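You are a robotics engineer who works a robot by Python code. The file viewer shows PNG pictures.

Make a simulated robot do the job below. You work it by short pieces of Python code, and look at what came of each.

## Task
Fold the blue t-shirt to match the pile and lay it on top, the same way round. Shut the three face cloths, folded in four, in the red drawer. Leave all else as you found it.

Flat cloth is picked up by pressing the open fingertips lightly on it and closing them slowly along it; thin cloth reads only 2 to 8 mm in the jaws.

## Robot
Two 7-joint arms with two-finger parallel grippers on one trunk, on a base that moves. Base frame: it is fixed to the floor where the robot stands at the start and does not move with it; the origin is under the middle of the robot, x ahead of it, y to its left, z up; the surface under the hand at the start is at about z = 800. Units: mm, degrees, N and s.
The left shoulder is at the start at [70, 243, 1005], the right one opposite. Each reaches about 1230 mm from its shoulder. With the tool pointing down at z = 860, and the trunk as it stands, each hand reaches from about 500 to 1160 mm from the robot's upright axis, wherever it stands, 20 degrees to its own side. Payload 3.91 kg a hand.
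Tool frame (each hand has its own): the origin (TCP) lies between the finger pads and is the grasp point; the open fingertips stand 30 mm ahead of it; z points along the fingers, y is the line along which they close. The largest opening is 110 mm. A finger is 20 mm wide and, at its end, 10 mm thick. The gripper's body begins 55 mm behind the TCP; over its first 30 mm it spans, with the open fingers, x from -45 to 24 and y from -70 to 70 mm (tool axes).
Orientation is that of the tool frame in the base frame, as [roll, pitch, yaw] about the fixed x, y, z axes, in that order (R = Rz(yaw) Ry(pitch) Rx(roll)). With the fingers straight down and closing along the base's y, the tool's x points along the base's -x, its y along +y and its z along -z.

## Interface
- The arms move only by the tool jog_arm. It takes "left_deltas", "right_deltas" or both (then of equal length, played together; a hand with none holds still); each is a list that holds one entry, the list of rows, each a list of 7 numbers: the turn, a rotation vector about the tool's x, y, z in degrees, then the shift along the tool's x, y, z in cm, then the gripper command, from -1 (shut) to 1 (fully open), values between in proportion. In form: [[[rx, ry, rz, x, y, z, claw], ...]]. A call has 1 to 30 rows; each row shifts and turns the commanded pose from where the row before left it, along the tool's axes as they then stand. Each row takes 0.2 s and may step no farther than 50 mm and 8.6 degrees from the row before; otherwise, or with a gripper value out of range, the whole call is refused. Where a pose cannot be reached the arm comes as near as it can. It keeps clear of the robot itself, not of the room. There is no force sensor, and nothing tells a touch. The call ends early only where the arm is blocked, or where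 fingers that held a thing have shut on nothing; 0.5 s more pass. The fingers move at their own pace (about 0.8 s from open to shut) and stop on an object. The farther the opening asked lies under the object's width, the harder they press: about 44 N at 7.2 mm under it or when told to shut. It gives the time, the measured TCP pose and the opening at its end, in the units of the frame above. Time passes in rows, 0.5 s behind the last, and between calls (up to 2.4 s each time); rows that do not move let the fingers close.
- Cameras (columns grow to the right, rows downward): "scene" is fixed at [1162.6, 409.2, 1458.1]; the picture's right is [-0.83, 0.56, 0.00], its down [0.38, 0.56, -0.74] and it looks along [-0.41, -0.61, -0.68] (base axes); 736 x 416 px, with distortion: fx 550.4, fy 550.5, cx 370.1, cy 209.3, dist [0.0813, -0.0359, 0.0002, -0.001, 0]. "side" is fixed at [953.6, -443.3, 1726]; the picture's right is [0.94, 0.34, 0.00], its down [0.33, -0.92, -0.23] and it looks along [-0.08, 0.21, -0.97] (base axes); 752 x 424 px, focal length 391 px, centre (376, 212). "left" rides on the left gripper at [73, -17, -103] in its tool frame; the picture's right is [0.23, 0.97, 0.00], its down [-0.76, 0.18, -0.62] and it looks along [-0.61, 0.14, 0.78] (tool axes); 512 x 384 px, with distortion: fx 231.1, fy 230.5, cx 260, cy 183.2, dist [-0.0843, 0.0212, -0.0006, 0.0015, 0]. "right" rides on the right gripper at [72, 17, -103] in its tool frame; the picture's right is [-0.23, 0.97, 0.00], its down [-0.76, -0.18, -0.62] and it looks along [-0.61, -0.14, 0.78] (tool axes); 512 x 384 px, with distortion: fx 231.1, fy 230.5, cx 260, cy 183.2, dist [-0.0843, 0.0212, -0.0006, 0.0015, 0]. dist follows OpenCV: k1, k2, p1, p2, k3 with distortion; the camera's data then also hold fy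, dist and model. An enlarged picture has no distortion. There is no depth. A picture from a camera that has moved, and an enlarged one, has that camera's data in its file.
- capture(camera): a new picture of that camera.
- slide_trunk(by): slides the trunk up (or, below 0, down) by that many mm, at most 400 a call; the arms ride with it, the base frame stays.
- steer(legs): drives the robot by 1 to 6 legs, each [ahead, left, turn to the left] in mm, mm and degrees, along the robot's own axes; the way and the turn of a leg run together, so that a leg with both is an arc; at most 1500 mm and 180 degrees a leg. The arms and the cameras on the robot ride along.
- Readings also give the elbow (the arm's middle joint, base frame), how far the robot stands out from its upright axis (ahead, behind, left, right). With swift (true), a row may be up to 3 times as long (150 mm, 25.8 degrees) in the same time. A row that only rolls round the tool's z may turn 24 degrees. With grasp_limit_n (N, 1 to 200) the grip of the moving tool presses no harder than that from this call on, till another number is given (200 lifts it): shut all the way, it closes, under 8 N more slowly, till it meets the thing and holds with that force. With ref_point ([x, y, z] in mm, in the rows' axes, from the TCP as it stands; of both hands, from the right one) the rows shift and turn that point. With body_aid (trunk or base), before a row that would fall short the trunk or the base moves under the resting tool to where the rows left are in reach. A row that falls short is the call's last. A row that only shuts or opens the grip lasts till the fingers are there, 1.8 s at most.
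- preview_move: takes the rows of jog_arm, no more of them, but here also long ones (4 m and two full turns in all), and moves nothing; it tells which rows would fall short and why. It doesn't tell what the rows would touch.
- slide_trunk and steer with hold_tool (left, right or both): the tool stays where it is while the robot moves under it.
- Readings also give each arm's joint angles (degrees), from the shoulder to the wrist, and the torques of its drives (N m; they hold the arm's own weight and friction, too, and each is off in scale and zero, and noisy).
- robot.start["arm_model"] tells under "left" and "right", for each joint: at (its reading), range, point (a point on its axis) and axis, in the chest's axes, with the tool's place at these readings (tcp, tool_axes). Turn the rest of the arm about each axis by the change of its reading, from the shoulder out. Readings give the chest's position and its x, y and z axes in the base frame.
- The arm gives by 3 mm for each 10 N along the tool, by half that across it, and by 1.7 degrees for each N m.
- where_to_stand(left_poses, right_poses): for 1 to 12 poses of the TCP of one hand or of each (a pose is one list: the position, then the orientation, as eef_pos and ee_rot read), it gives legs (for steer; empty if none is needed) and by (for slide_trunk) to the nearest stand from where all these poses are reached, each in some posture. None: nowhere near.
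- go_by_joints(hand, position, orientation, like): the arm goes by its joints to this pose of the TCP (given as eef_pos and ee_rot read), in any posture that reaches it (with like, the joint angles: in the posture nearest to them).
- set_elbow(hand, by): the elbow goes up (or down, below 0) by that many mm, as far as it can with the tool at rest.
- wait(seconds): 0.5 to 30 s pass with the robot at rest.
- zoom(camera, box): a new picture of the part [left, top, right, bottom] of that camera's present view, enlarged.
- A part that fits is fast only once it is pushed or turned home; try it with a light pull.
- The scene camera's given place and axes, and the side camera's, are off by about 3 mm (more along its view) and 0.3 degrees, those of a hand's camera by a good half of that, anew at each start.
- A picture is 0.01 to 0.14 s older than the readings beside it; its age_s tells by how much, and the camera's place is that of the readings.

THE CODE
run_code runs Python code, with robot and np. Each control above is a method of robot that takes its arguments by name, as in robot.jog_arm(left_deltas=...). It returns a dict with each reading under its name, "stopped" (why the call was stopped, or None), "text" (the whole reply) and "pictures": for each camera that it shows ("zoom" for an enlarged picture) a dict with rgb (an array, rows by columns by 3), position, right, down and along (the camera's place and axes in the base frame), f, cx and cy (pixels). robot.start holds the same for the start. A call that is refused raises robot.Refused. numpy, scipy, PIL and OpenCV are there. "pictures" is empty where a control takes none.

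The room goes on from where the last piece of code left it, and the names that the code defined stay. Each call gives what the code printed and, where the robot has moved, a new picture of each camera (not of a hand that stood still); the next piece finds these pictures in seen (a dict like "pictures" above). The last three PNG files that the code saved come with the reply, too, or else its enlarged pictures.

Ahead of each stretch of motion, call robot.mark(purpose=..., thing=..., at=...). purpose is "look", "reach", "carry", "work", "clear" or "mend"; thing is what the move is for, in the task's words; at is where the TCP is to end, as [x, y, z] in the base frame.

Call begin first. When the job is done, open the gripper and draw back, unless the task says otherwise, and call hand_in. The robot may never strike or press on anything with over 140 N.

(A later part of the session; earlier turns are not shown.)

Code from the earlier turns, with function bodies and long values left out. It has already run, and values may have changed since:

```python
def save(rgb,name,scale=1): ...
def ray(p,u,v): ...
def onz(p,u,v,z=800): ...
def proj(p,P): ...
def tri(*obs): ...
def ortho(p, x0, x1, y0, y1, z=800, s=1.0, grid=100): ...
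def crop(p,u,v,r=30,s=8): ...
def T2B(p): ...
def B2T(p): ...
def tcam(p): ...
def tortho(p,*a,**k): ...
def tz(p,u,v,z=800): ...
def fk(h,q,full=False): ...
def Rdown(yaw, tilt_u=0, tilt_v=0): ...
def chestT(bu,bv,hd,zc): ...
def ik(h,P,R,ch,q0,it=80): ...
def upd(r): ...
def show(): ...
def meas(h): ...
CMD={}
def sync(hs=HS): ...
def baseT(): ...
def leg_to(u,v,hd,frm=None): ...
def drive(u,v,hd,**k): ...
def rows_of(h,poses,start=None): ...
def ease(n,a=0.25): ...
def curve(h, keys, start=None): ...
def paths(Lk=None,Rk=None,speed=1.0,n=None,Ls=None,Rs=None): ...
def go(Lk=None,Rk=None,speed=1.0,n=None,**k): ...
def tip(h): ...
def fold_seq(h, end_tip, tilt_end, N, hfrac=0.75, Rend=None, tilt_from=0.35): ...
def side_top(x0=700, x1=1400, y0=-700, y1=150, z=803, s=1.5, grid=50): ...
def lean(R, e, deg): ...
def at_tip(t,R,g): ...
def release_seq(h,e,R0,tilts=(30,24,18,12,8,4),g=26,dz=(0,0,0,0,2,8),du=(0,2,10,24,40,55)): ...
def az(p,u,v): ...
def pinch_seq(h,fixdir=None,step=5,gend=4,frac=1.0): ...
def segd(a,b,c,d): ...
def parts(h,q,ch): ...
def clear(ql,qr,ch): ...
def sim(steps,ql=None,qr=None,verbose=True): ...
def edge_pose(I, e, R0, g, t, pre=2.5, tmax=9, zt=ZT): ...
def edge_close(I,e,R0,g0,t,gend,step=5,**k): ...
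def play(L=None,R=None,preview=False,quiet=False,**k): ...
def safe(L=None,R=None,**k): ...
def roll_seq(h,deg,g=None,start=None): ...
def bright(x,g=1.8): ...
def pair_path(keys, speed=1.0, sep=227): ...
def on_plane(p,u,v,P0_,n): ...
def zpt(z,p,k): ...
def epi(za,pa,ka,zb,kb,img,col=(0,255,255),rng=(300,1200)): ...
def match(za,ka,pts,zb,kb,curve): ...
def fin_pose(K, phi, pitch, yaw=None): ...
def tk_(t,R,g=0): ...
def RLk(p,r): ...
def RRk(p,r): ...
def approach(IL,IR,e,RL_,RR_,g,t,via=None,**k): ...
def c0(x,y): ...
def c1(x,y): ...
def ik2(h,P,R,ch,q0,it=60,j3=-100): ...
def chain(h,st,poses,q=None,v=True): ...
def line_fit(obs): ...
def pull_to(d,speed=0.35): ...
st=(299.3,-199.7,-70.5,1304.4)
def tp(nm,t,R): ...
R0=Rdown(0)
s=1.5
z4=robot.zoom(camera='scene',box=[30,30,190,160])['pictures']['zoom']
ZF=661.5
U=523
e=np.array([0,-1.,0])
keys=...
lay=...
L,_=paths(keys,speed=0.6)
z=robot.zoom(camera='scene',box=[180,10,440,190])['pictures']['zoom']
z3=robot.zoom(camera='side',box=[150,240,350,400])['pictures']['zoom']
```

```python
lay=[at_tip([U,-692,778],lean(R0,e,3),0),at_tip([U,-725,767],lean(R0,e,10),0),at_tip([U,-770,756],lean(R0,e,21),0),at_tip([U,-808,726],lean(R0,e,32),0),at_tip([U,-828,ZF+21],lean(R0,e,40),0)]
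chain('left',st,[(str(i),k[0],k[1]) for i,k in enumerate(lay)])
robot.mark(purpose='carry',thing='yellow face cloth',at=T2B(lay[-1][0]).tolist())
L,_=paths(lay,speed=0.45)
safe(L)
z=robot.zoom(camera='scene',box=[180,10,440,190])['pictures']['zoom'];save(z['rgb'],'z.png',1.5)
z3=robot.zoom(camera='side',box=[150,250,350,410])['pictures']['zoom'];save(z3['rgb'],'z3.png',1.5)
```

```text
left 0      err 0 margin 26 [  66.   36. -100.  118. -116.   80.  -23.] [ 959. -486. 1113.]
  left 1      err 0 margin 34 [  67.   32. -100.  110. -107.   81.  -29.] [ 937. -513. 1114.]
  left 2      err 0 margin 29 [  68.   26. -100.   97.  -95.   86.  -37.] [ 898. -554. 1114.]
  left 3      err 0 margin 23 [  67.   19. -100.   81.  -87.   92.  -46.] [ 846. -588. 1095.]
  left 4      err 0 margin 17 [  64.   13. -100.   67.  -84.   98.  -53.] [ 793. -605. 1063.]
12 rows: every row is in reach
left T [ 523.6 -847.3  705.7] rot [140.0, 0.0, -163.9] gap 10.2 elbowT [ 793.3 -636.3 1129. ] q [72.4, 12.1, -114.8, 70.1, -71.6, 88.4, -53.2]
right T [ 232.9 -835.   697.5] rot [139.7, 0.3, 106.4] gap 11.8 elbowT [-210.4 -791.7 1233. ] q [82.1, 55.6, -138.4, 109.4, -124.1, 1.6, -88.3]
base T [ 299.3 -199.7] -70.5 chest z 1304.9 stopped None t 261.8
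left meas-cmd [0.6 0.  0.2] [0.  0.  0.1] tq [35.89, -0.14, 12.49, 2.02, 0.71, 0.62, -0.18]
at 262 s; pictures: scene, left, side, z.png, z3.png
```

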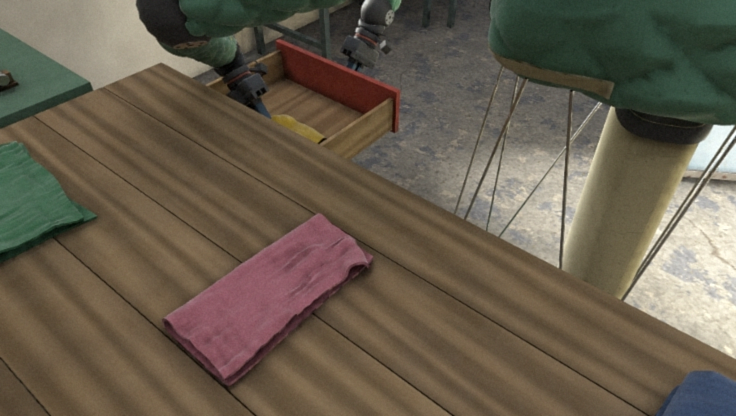

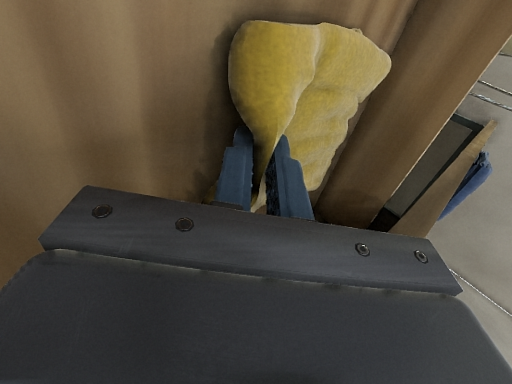

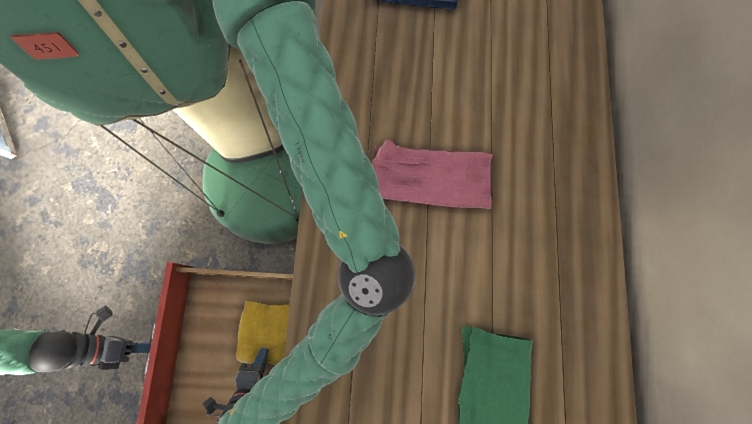

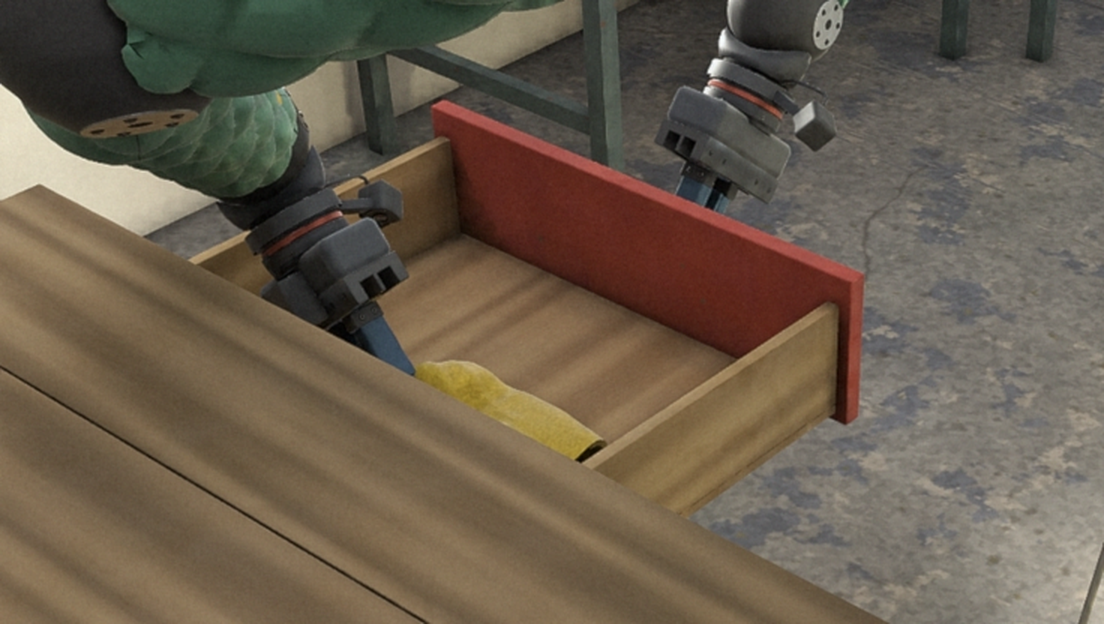

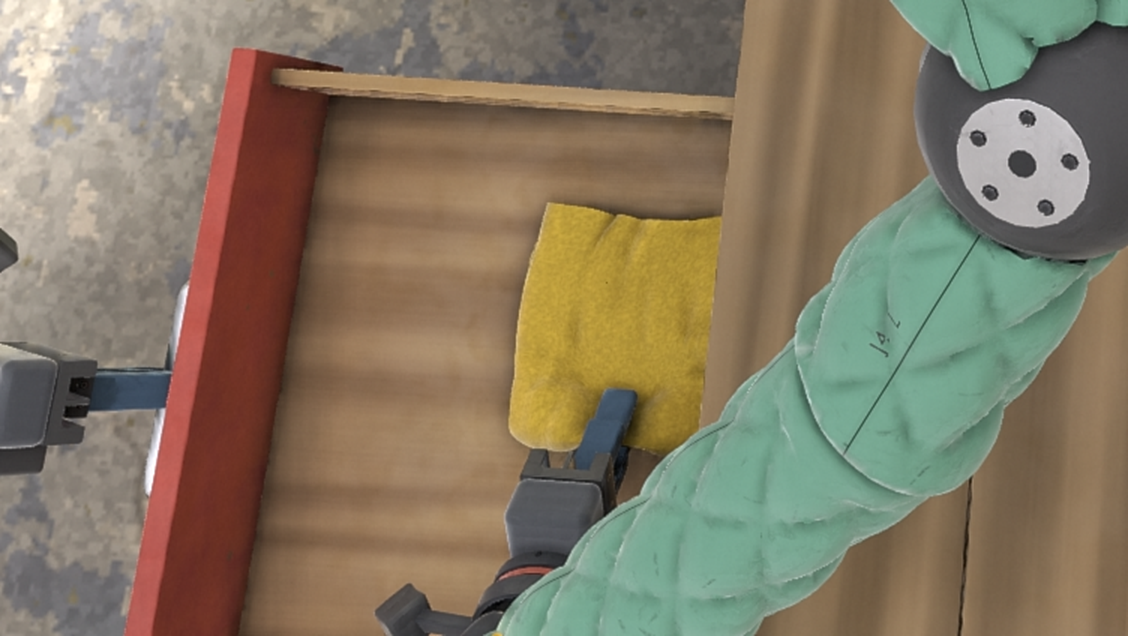

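```python
t0=tip('left');R40=lean(R0,e,40)
robot.mark(purpose='clear',thing='yellow face cloth',at=T2B([540,-890,880]).tolist())
op=[at_tip(t0,R40,32)]
L,_=paths([at_tip(t0+e*22+[0,0,14],R40,34),at_tip(t0+e*48+[0,0,45],lean(R0,e,34),38),at_tip([U,-888,790],lean(R0,e,16),50),at_tip([U+15,-890,850],lean(R0,e,6),60)],speed=0.55,Ls=op[-1])
safe(op+L)
z=robot.zoom(camera='scene',box=[180,10,440,190])['pictures']['zoom'];save(z['rgb'],'z.png',1.5)
z3=robot.zoom(camera='side',box=[150,250,350,410])['pictures']['zoom'];save(z3['rgb'],'z3.png',1.5)
lf=robot.capture(camera='left')['pictures']['left']
save(tortho(lf,380,760,-1050,-620,ZF+14,2,50),'o.png',1)
```

```text
11 rows: every row is in reach
left T [ 539.  -893.1  879.1] rot [174.0, 0.3, -163.9] gap 58.3 elbowT [ 889.6 -605.7 1271. ] q [87.6, 23.2, -112.1, 95.8, -90.4, 70.8, -37.0]
right T [ 232.7 -835.1  697.6] rot [139.7, 0.4, 106.4] gap 11.8 elbowT [-210.4 -791.7 1234. ] q [81.9, 55.6, -138.3, 109.3, -124.1, 1.5, -88.4]
base T [ 299.2 -199.7] -70.5 chest z 1306.0 stopped None t 264.8
left meas-cmd [ 1.   0.1 -0.7] [ 0.  -0.3  0.1] tq [35.06, -0.89, 15.65, 1.02, 0.3, 0.3, -0.22]
at 265 s; pictures: scene, left, side, z.png, z3.png, o.png
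```

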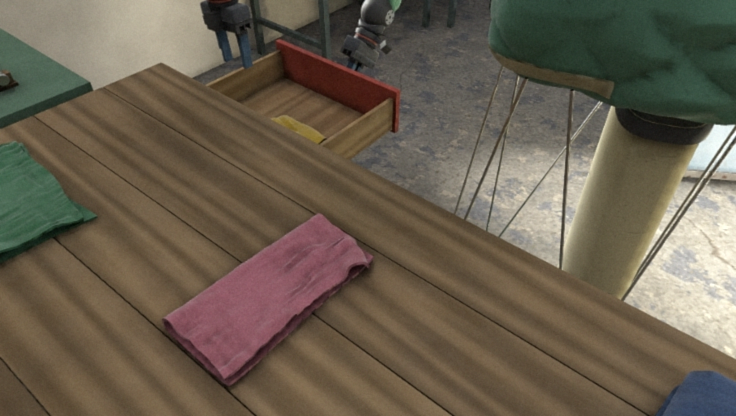

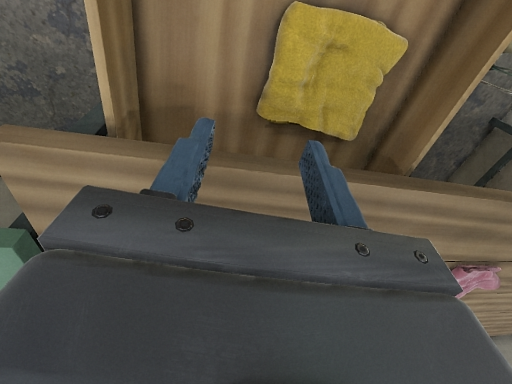

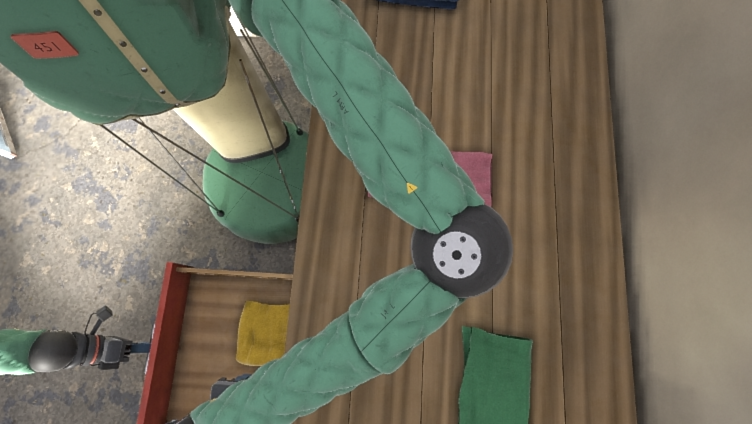

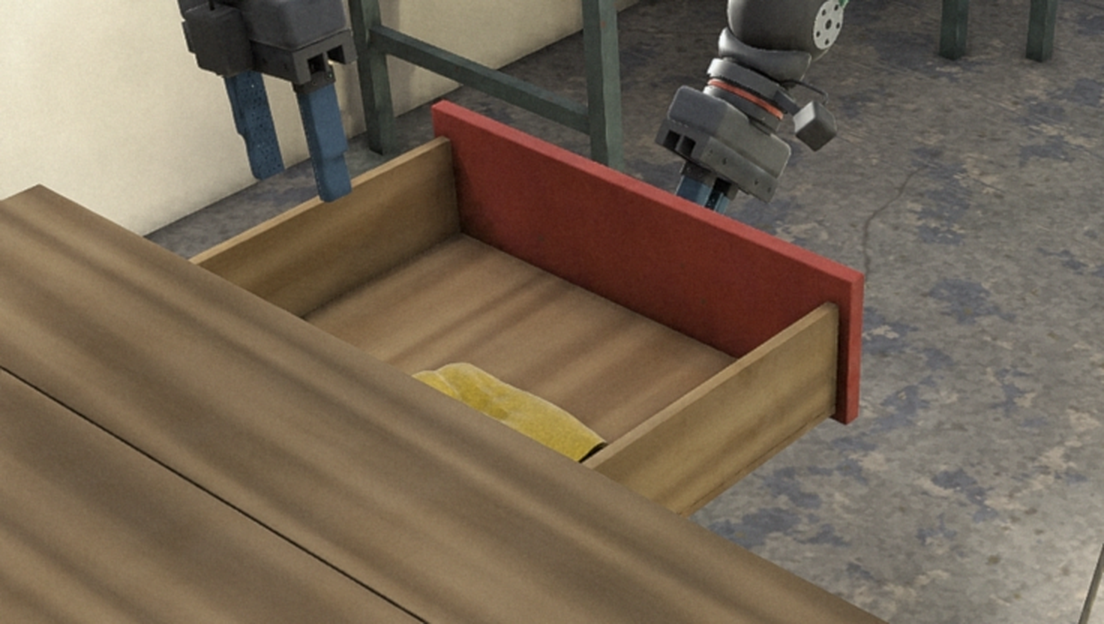

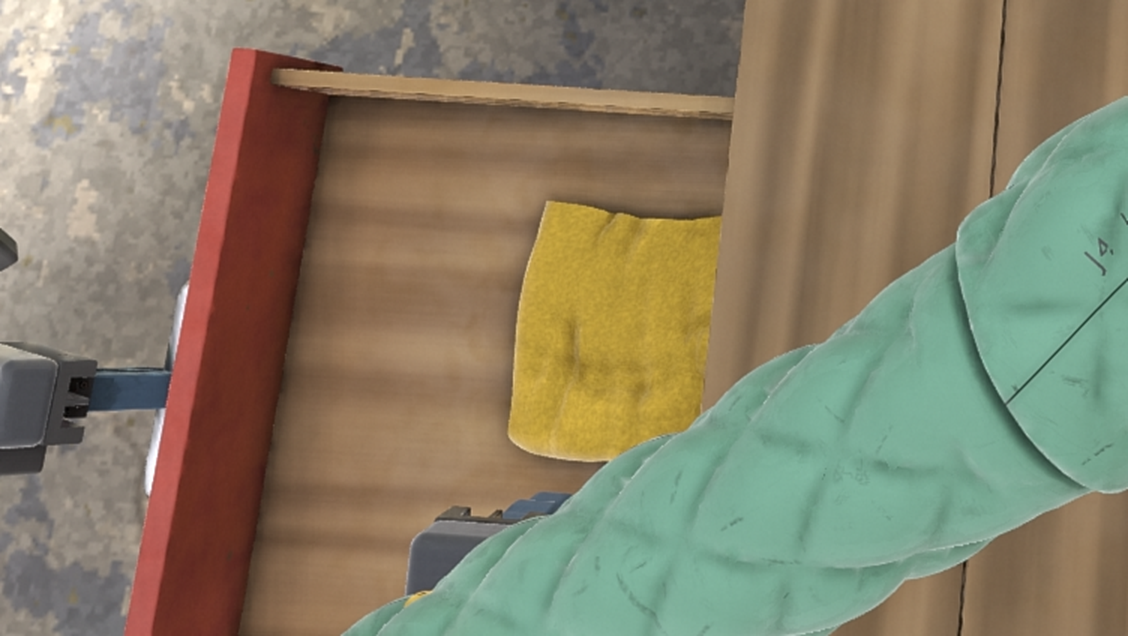

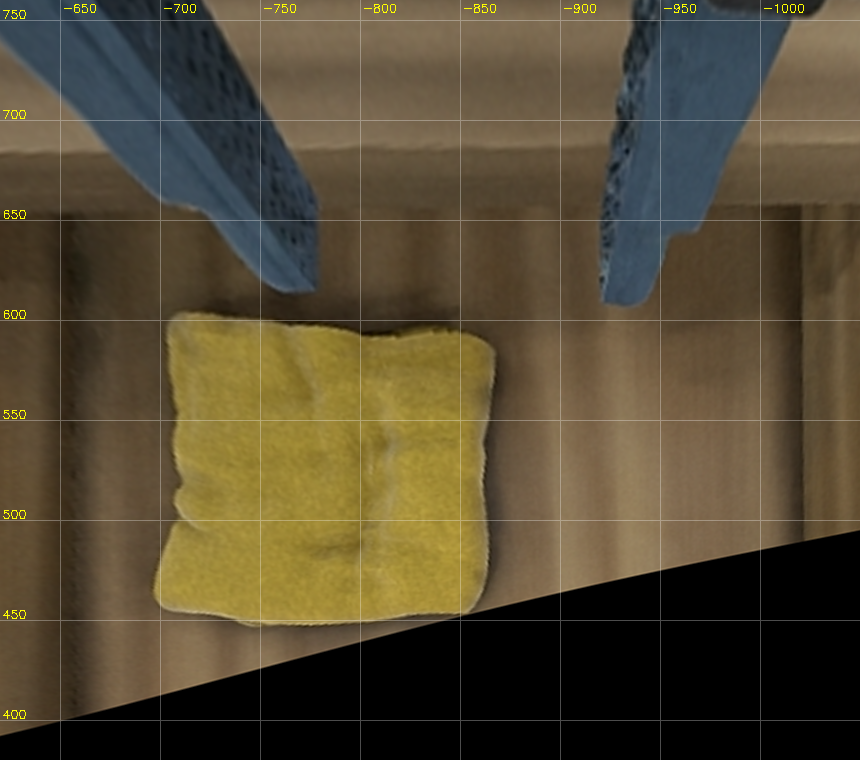

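```python
RG=Rdown(-4.6)
robot.mark(purpose='reach',thing='green face cloth',at=T2B([1066,-887,835]).tolist())
L,_=paths([at_tip([640,-892,895],Rdown(-1),68),at_tip([900,-888,915],Rdown(-3),80),at_tip([1052,-886,882],RG,80)],speed=0.9)
safe(L)
lf=robot.capture(camera='left')['pictures']['left']
save(tortho(lf,930,1200,-1080,-690,808,2.5,50),'o.png',1)
```

```text
14 rows: every row is in reach
left T [1054.1 -884.8  911.9] rot [180.0, 0.0, -168.7] gap 80.3 elbowT [1043.4 -406.3 1288. ] q [89.2, 50.2, -111.2, 74.4, -84.7, 68.4, -90.8]
right T [ 232.5 -835.   697.8] rot [139.9, 0.4, 106.3] gap 11.8 elbowT [-209.4 -792.  1235. ] q [82.2, 55.5, -138.8, 109.2, -124.0, 1.3, -88.3]
base T [ 299.2 -199.7] -70.5 chest z 1305.6 stopped None t 268.1
left meas-cmd [ 2.1  1.2 -0.1] [ 0.  -0.  -0.1] tq [32.29, 1.21, 13.63, -3.79, 0.28, -0.01, -0.37]
at 268 s; pictures: scene, left, side, o.png
```

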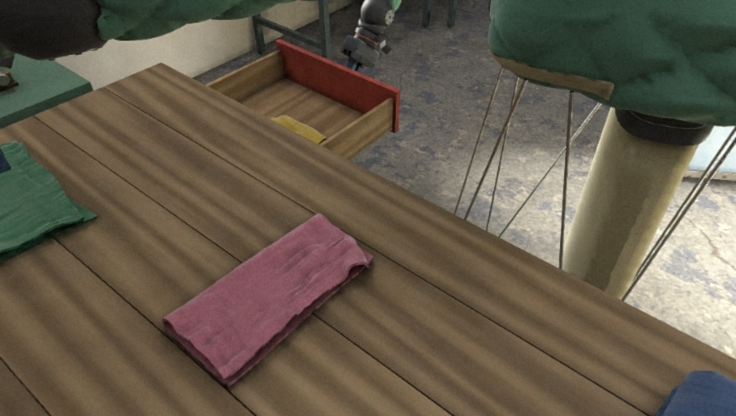

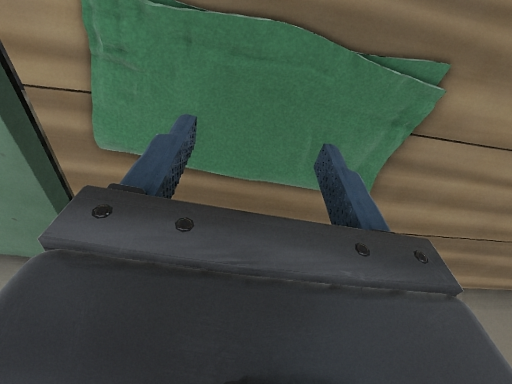

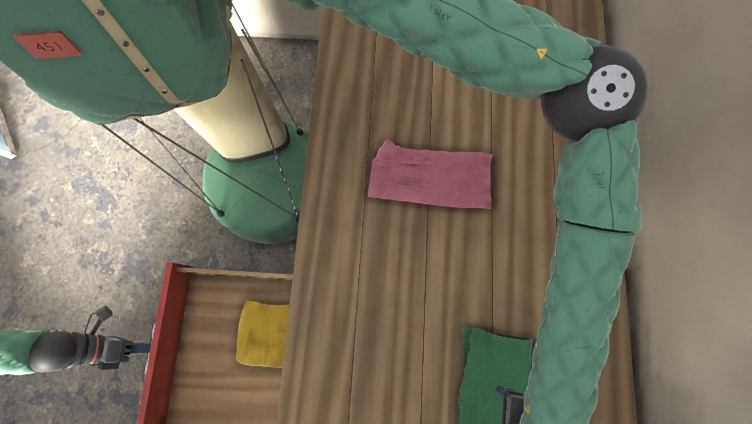

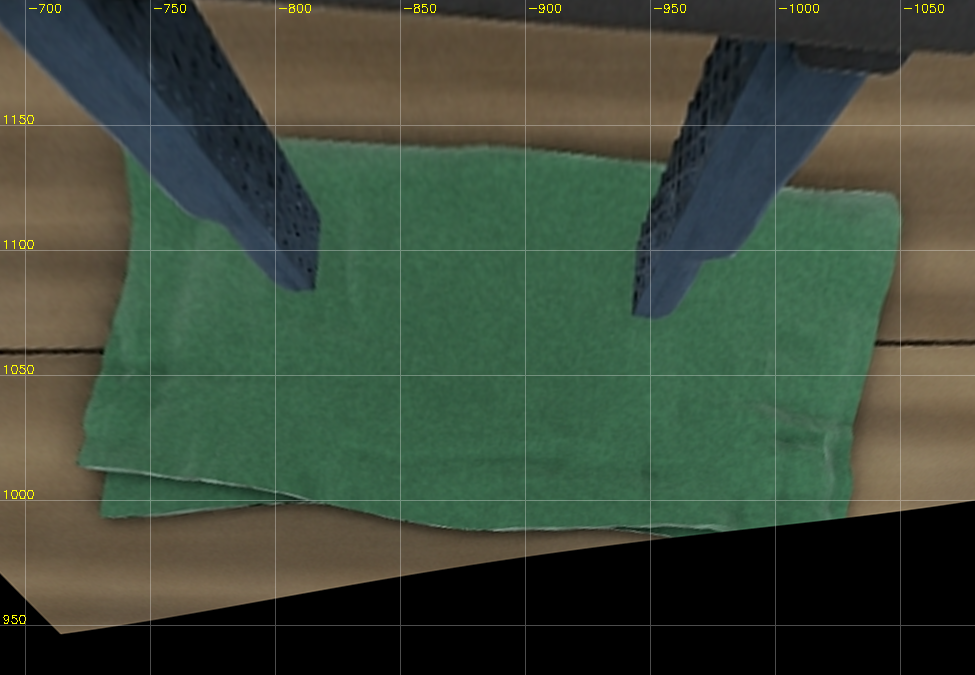

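```python
RG=Rdown(-5.5)
robot.mark(purpose='reach',thing='green face cloth',at=T2B([1063,-890,835]).tolist())
L,_=paths([at_tip([1062.5,-890,828],RG,80),at_tip([1063,-890,805],RG,80)],speed=0.45)
play(L,quiet=True);print(meas('left')[0]-CMD['left'][0])
L=pinch_seq('left',step=7,gend=10)
play(L)
z=robot.zoom(camera='scene',box=[0,110,160,270])['pictures']['zoom'];save(z['rgb'],'z.png',1.5)
```

```text
[2.1 0.2 1.8]
left T [1064.8 -890.3  837.3] rot [-179.8, 0.1, -169.5] gap 10.2 elbowT [1029.5 -429.4 1251. ] q [83.7, 47.0, -111.7, 67.7, -84.0, 63.3, -94.7]
right T [ 232.3 -835.   697.8] rot [139.8, 0.4, 106.3] gap 11.8 elbowT [-209.4 -792.  1235. ] q [82.0, 55.4, -138.6, 109.0, -124.0, 1.2, -88.3]
base T [ 299.2 -199.7] -70.5 chest z 1307.1 stopped None t 273.5
left meas-cmd [ 1.8 -0.3  2.3] [-0.2 -0.1 -0. ] tq [31.01, 1.78, 10.85, -3.34, 0.04, -0.7, -0.42]
at 273 s; pictures: scene, left, side, z.png
```

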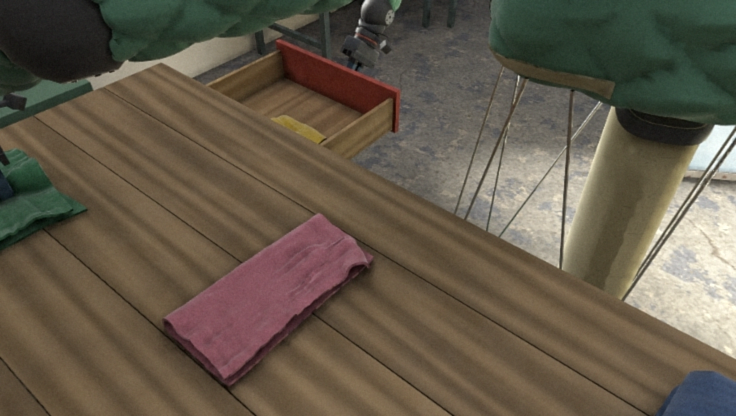

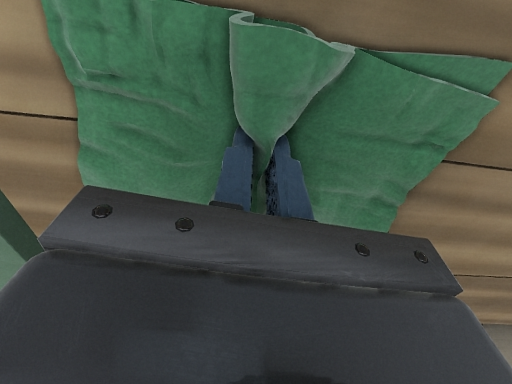

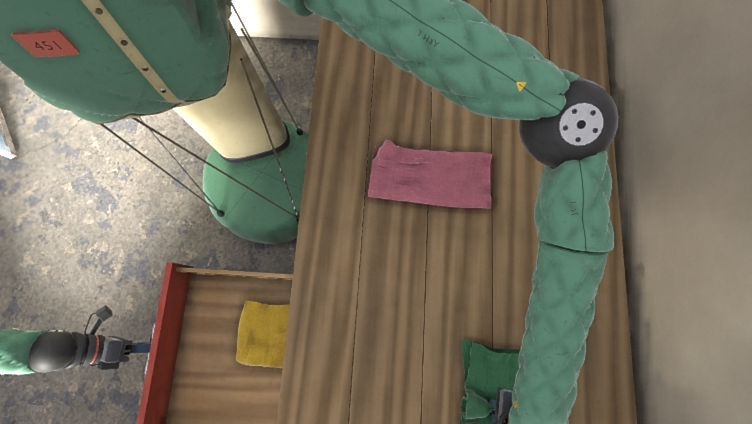

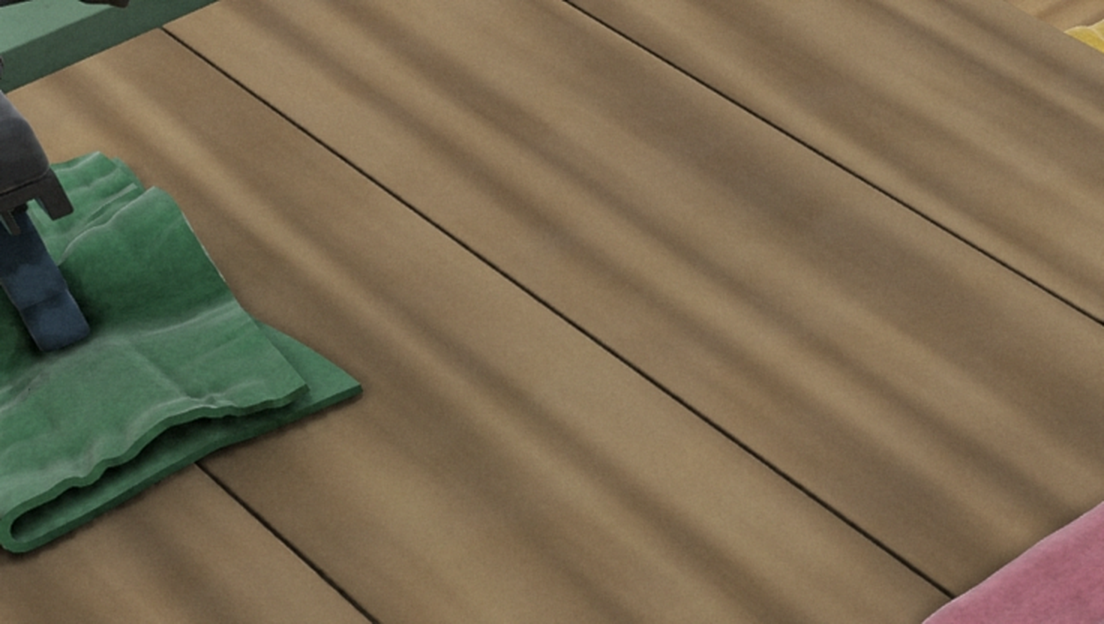

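```python
e=np.array([0,1.,0])
keys=[at_tip([1063,-890,870],RG,0),at_tip([1056,-891,925],RG,0),at_tip([1010,-900,958],Rdown(-5),0),at_tip([800,-975,960],Rdown(-2),0),at_tip([620,-1060,952],R0,0),at_tip([535,-1085,915],R0,0)]
lay=[at_tip([U,-1086,860],R0,0),at_tip([U,-1065,832],lean(R0,e,3),0),at_tip([U,-1020,815],lean(R0,e,10),0),at_tip([U,-980,778],lean(R0,e,18),0),at_tip([U,-948,730],lean(R0,e,25),0),at_tip([U,-922,695],lean(R0,e,31),0),at_tip([U,-896,ZF+20],lean(R0,e,35),0)]
chain('left',st,[(str(i),k[0],k[1]) for i,k in enumerate(keys+lay)])
L1,_=paths(keys,speed=0.62);L2,_=paths(lay,speed=0.5,Ls=L1[-1]);print(len(L1),len(L2))
r=play(L1[2::3]+L2[1::2]+[L2[-1]],preview=True,swift=True)
robot.mark(purpose='carry',thing='green face cloth',at=T2B(lay[-1][0]).tolist())
safe(L1)
z=robot.zoom(camera='scene',box=[120,0,380,180])['pictures']['zoom'];save(z['rgb'],'z.png',1.5)
```

```text
left 0      err 0 margin 43 [  81.   49. -100.   69.  -90.   72.  -94.] [1038. -413. 1240.]
  left 1      err 0 margin 39 [  85.   50. -100.   72.  -89.   76.  -93.] [1044. -405. 1265.]
  left 2      err 0 margin 37 [  87.   50. -100.   77.  -89.   78.  -87.] [1042. -411. 1281.]
  left 3      err 0 margin 36 [  88.   36. -100.   81.  -90.   79.  -66.] [ 978. -518. 1279.]
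  left 4      err 0 margin 36 [  87.   19. -100.   72.  -90.   79.  -57.] [ 858. -630. 1269.]
  left 5      err 0 margin 34 [  84.   11. -100.   65.  -91.   77.  -54.] [ 789. -668. 1243.]
  left 6      err 0 margin 32 [  80.    9. -100.   62.  -93.   75.  -55.] [ 771. -671. 1208.]
  left 7      err 0 margin 35 [  78.   12. -100.   68.  -98.   72.  -51.] [ 794. -656. 1191.]
  left 8      err 0 margin 41 [  77.   18. -100.   80. -108.   67.  -41.] [ 842. -624. 1176.]
  left 9      err 0 margin 41 [  72.   22. -100.   89. -123.   63.  -33.] [ 873. -588. 1140.]
  left 10     err 0 margin 27 [  66.   25. -100.   93. -137.   59.  -25.] [ 887. -555. 1096.]
  left 11     err 0 margin 14 [  62.   27. -100.   96. -150.   57.  -19.] [ 895. -525. 1061.]
  left 12     err 0 margin 5 [  58.   29. -100.   99. -159.   57.  -15.] [ 904. -500. 1042.]
25 16
17 rows: every row is in reach
25 rows: every row is in reach
left T [  535.6 -1084.1   944.1] rot [-179.7, 0.1, -164.2] gap 10.2 elbowT [ 794.4 -668.9 1291. ] q [89.8, 11.2, -108.8, 69.0, -83.9, 71.7, -52.6]
right T [ 232.2 -835.1  697.8] rot [139.7, 0.3, 106.4] gap 11.8 elbowT [-211.1 -790.4 1233. ] q [82.1, 55.8, -138.3, 109.6, -124.1, 1.8, -88.4]
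base T [ 299.3 -199.7] -70.5 chest z 1304.5 stopped None t 278.8
left meas-cmd [ 0.6  0.9 -0.9] [-0.3 -0.1 -0.2] tq [40.31, -0.83, 13.97, -4.06, 0.37, -0.27, -0.06]
at 279 s; pictures: scene, left, side, z.png
```

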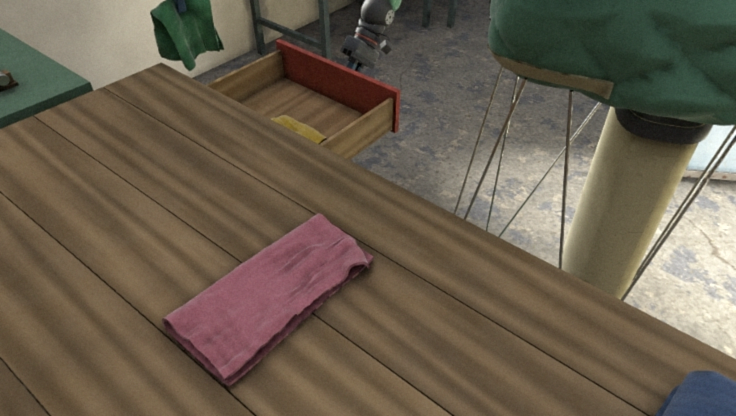

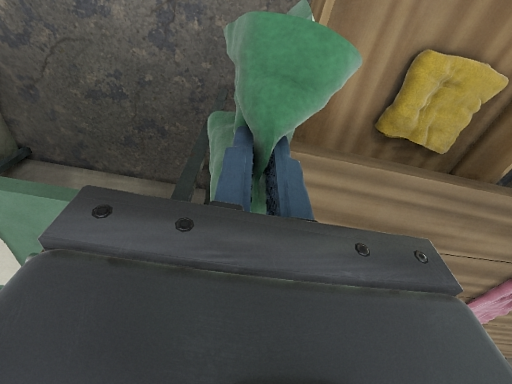

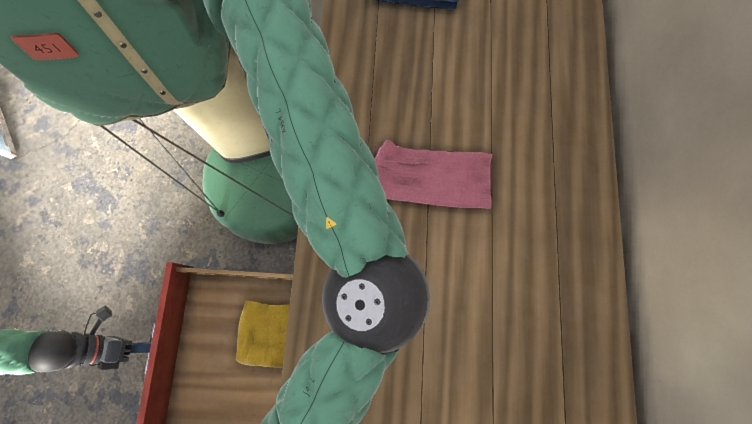

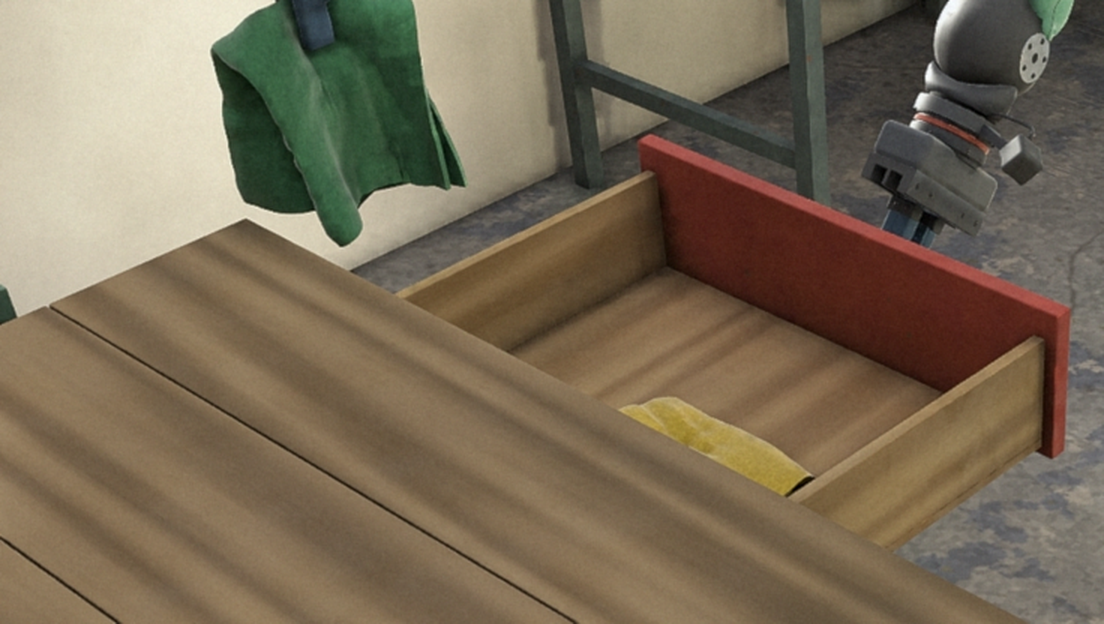

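```python
t=tip('left');print(t)
for nm,(x,y) in (('flare corner',(345,244)),('near corner',(465,186)),('far other',(248,205)),('shoulder',(212,48))):
    print(nm)
    for v in (-1000,-1020,-1040,-1060,-1085,-1110,-1130):
        p=on_plane(z,x/1.5,y/1.5,[0,v,0],[0,1,0]);print('   ',p.round(0),'dist',np.linalg.norm(p-t).round(0))
z4=robot.zoom(camera='scene',box=[140,0,250,85])['pictures']['zoom'];save(z4['rgb'],'z4.png',1.5)
```

```text
[  535. -1085.   915.]
flare corner
    [  600. -1000.   817.] dist 145.0
    [  588. -1020.   805.] dist 138.0
    [  576. -1040.   793.] dist 136.0
    [  565. -1060.   782.] dist 139.0
    [  550. -1085.   767.] dist 149.0
    [  535. -1110.   752.] dist 165.0
    [  523. -1130.   740.] dist 181.0
near corner
    [  497. -1000.   819.] dist 134.0
    [  483. -1020.   807.] dist 136.0
    [  470. -1040.   796.] dist 143.0
    [  456. -1060.   784.] dist 155.0
    [  439. -1085.   769.] dist 175.0
    [  422. -1110.   754.] dist 199.0
    [  408. -1130.   742.] dist 219.0
far other
    [  661. -1000.   870.] dist 158.0
    [  650. -1020.   859.] dist 143.0
    [  639. -1040.   848.] dist 132.0
    [  629. -1060.   837.] dist 124.0
    [  616. -1085.   824.] dist 122.0
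    [  602. -1110.   810.] dist 127.0
    [  592. -1130.   799.] dist 137.0
shoulder
    [  656. -1000.   971.] dist 158.0
    [  645. -1020.   962.] dist 137.0
    [  635. -1040.   953.] dist 116.0
    [  624. -1060.   944.] dist 97.0
    [  611. -1085.   933.] dist 78.0
    [  597. -1110.   922.] dist 67.0
    [  587. -1130.   912.] dist 69.0
at 282 s; pictures: z4.png
```

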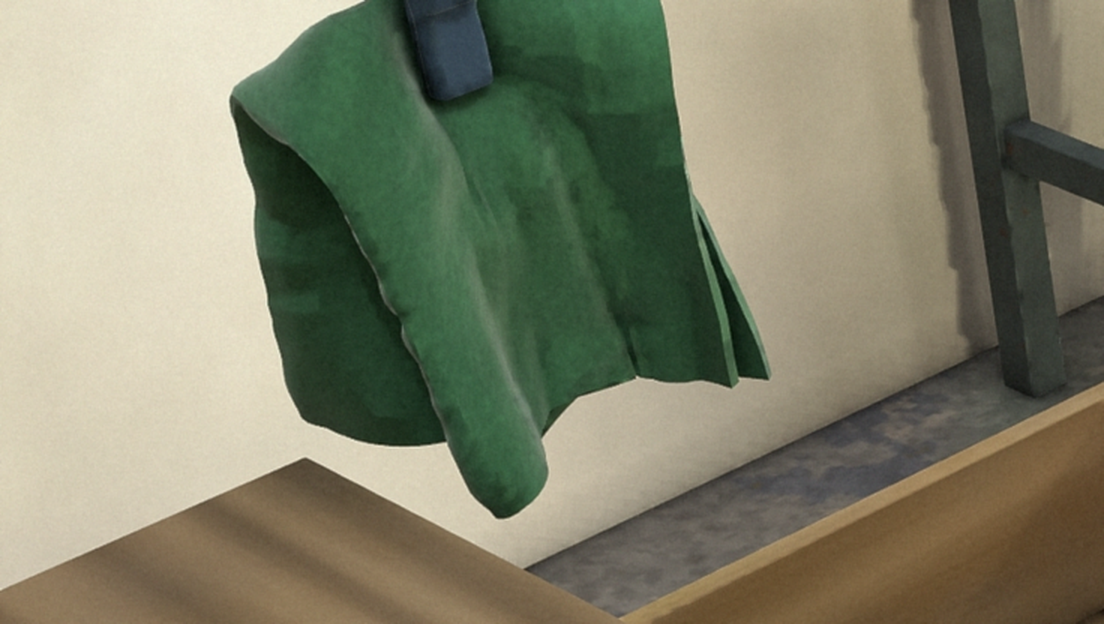

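```python
lay=[at_tip([U,-1103,872],R0,0),at_tip([U,-1098,838],R0,0),at_tip([U,-1065,826],lean(R0,e,3),0),at_tip([U,-1018,812],lean(R0,e,10),0),at_tip([U,-980,775],lean(R0,e,18),0),at_tip([U,-950,726],lean(R0,e,25),0),at_tip([U,-924,694],lean(R0,e,31),0),at_tip([U,-896,ZF+20],lean(R0,e,35),0)]
L2,_=paths(lay,speed=0.45)
robot.mark(purpose='carry',thing='green face cloth',at=T2B(lay[-1][0]).tolist())
safe(L2)
z=robot.zoom(camera='scene',box=[180,10,440,190])['pictures']['zoom'];save(z['rgb'],'z.png',1.5)
z3=robot.zoom(camera='side',box=[150,264,350,424])['pictures']['zoom'];save(z3['rgb'],'z3.png',1.5)
lf=robot.capture(camera='left')['pictures']['left'];save(lf['rgb'],'lf.png',2)
```

```text
19 rows: every row is in reach
left T [ 523.9 -877.5  706. ] rot [-144.9, 0.2, -164.1] gap 9.9 elbowT [ 894.6 -569.7 1142. ] q [73.2, 25.0, -119.8, 100.5, -158.3, 52.2, 2.7]
right T [ 231.9 -835.   698. ] rot [139.7, 0.4, 106.3] gap 11.8 elbowT [-210.4 -791.7 1234. ] q [82.3, 55.6, -138.7, 109.4, -124.0, 1.4, -88.3]
base T [ 299.2 -199.7] -70.5 chest z 1304.6 stopped None t 286.4
left meas-cmd [ 0.9  1.3 -0.1] [-0.1 -0.2 -0.1] tq [29.1, 1.15, 11.33, 5.91, 0.07, -0.17, -0.2]
at 286 s; pictures: scene, left, side, z.png, z3.png, lf.png
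```

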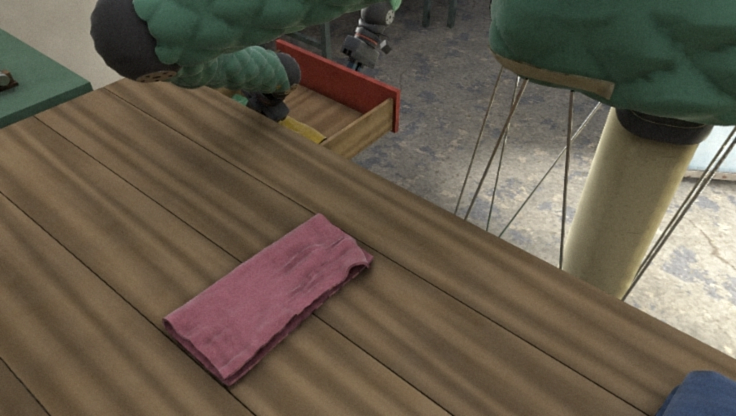

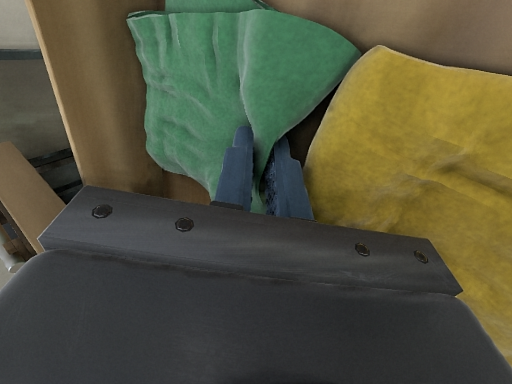

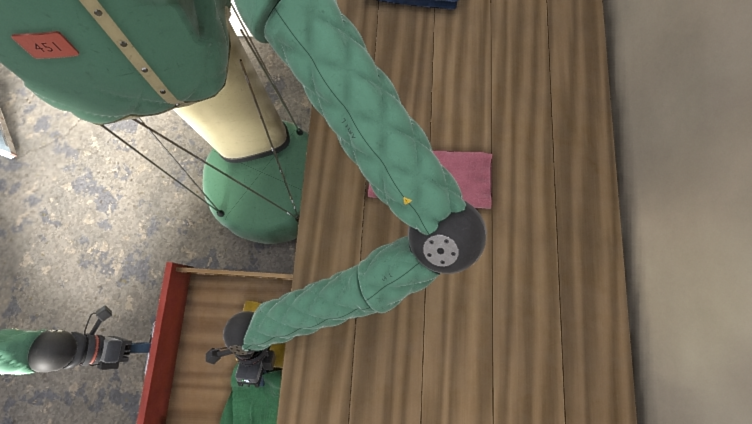

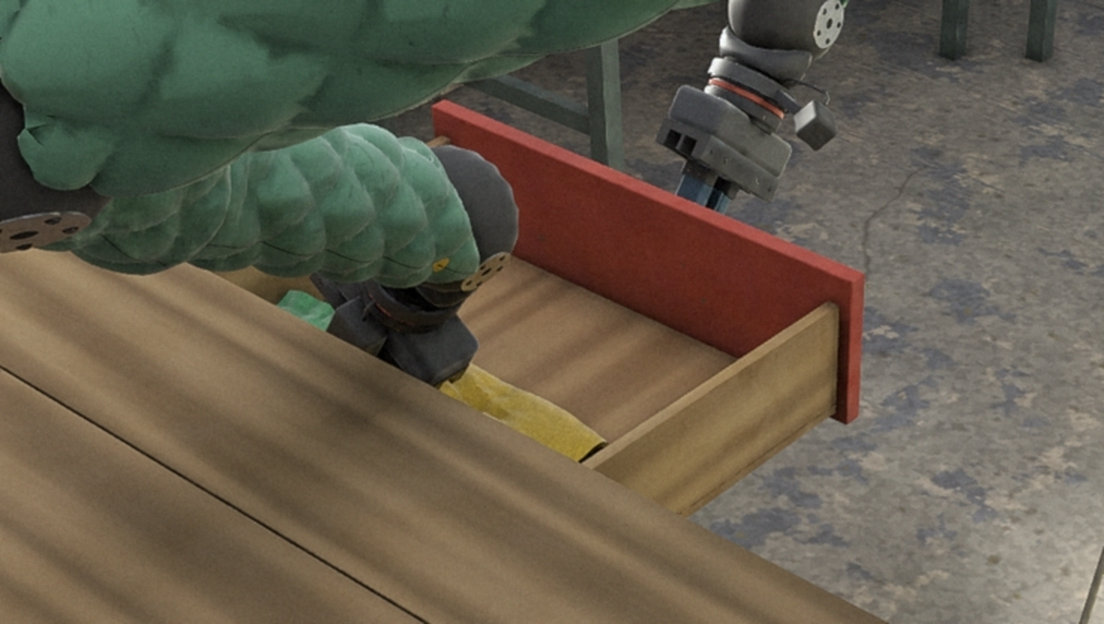

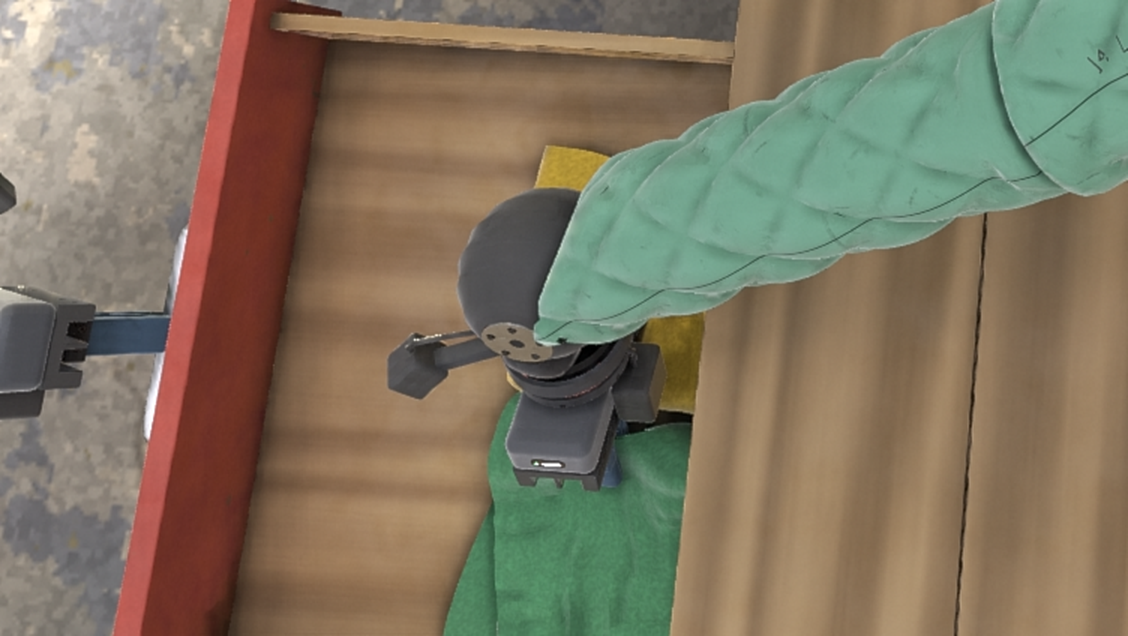

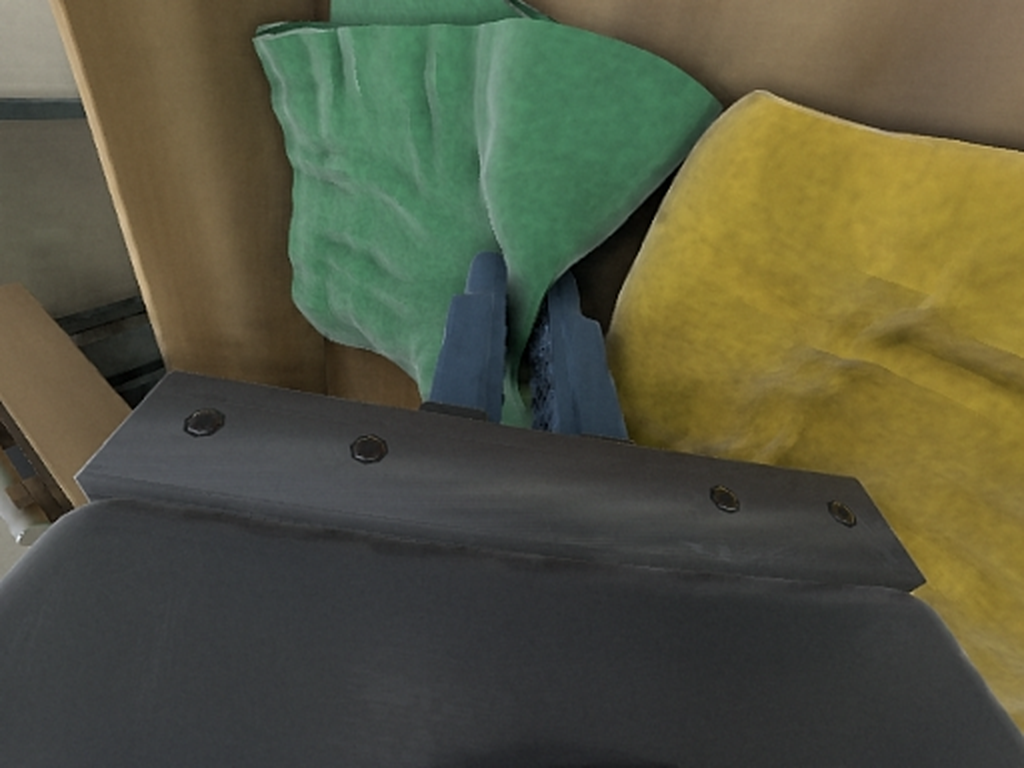

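```python
save(tortho(lf,380,680,-1080,-800,ZF+16,3,25),'o.png',1)
save(tortho(z3,380,680,-1080,-800,ZF+12,3,25),'o2.png',1)
z4=robot.zoom(camera='scene',box=[205,70,295,125])['pictures']['zoom'];save(z4['rgb'],'z4.png',1.3)
for x,y in ((255,38),(290,170),(292,300),(350,347)):
    print(on_plane(lf,x/2,y/2,[0,-1021,0],[0,1,0]).round(0),tz(lf,x/2,y/2,ZF+16))
print('wall foot',tz(lf,327/2,370/2,ZF))
```

```text
[  479. -1021.   692.] [  482.3 -1046.5   677.5]
[  528. -1021.   681.] [  530.1 -1026.    677.5]
[  594. -1021.   684.] [  602.6 -1032.    677.5]
[  643. -1021.   647.] [ 605.3 -983.4  677.5]
wall foot [  657.8 -1025.6   661.5]
at 286 s; pictures: o.png, o2.png, z4.png
```

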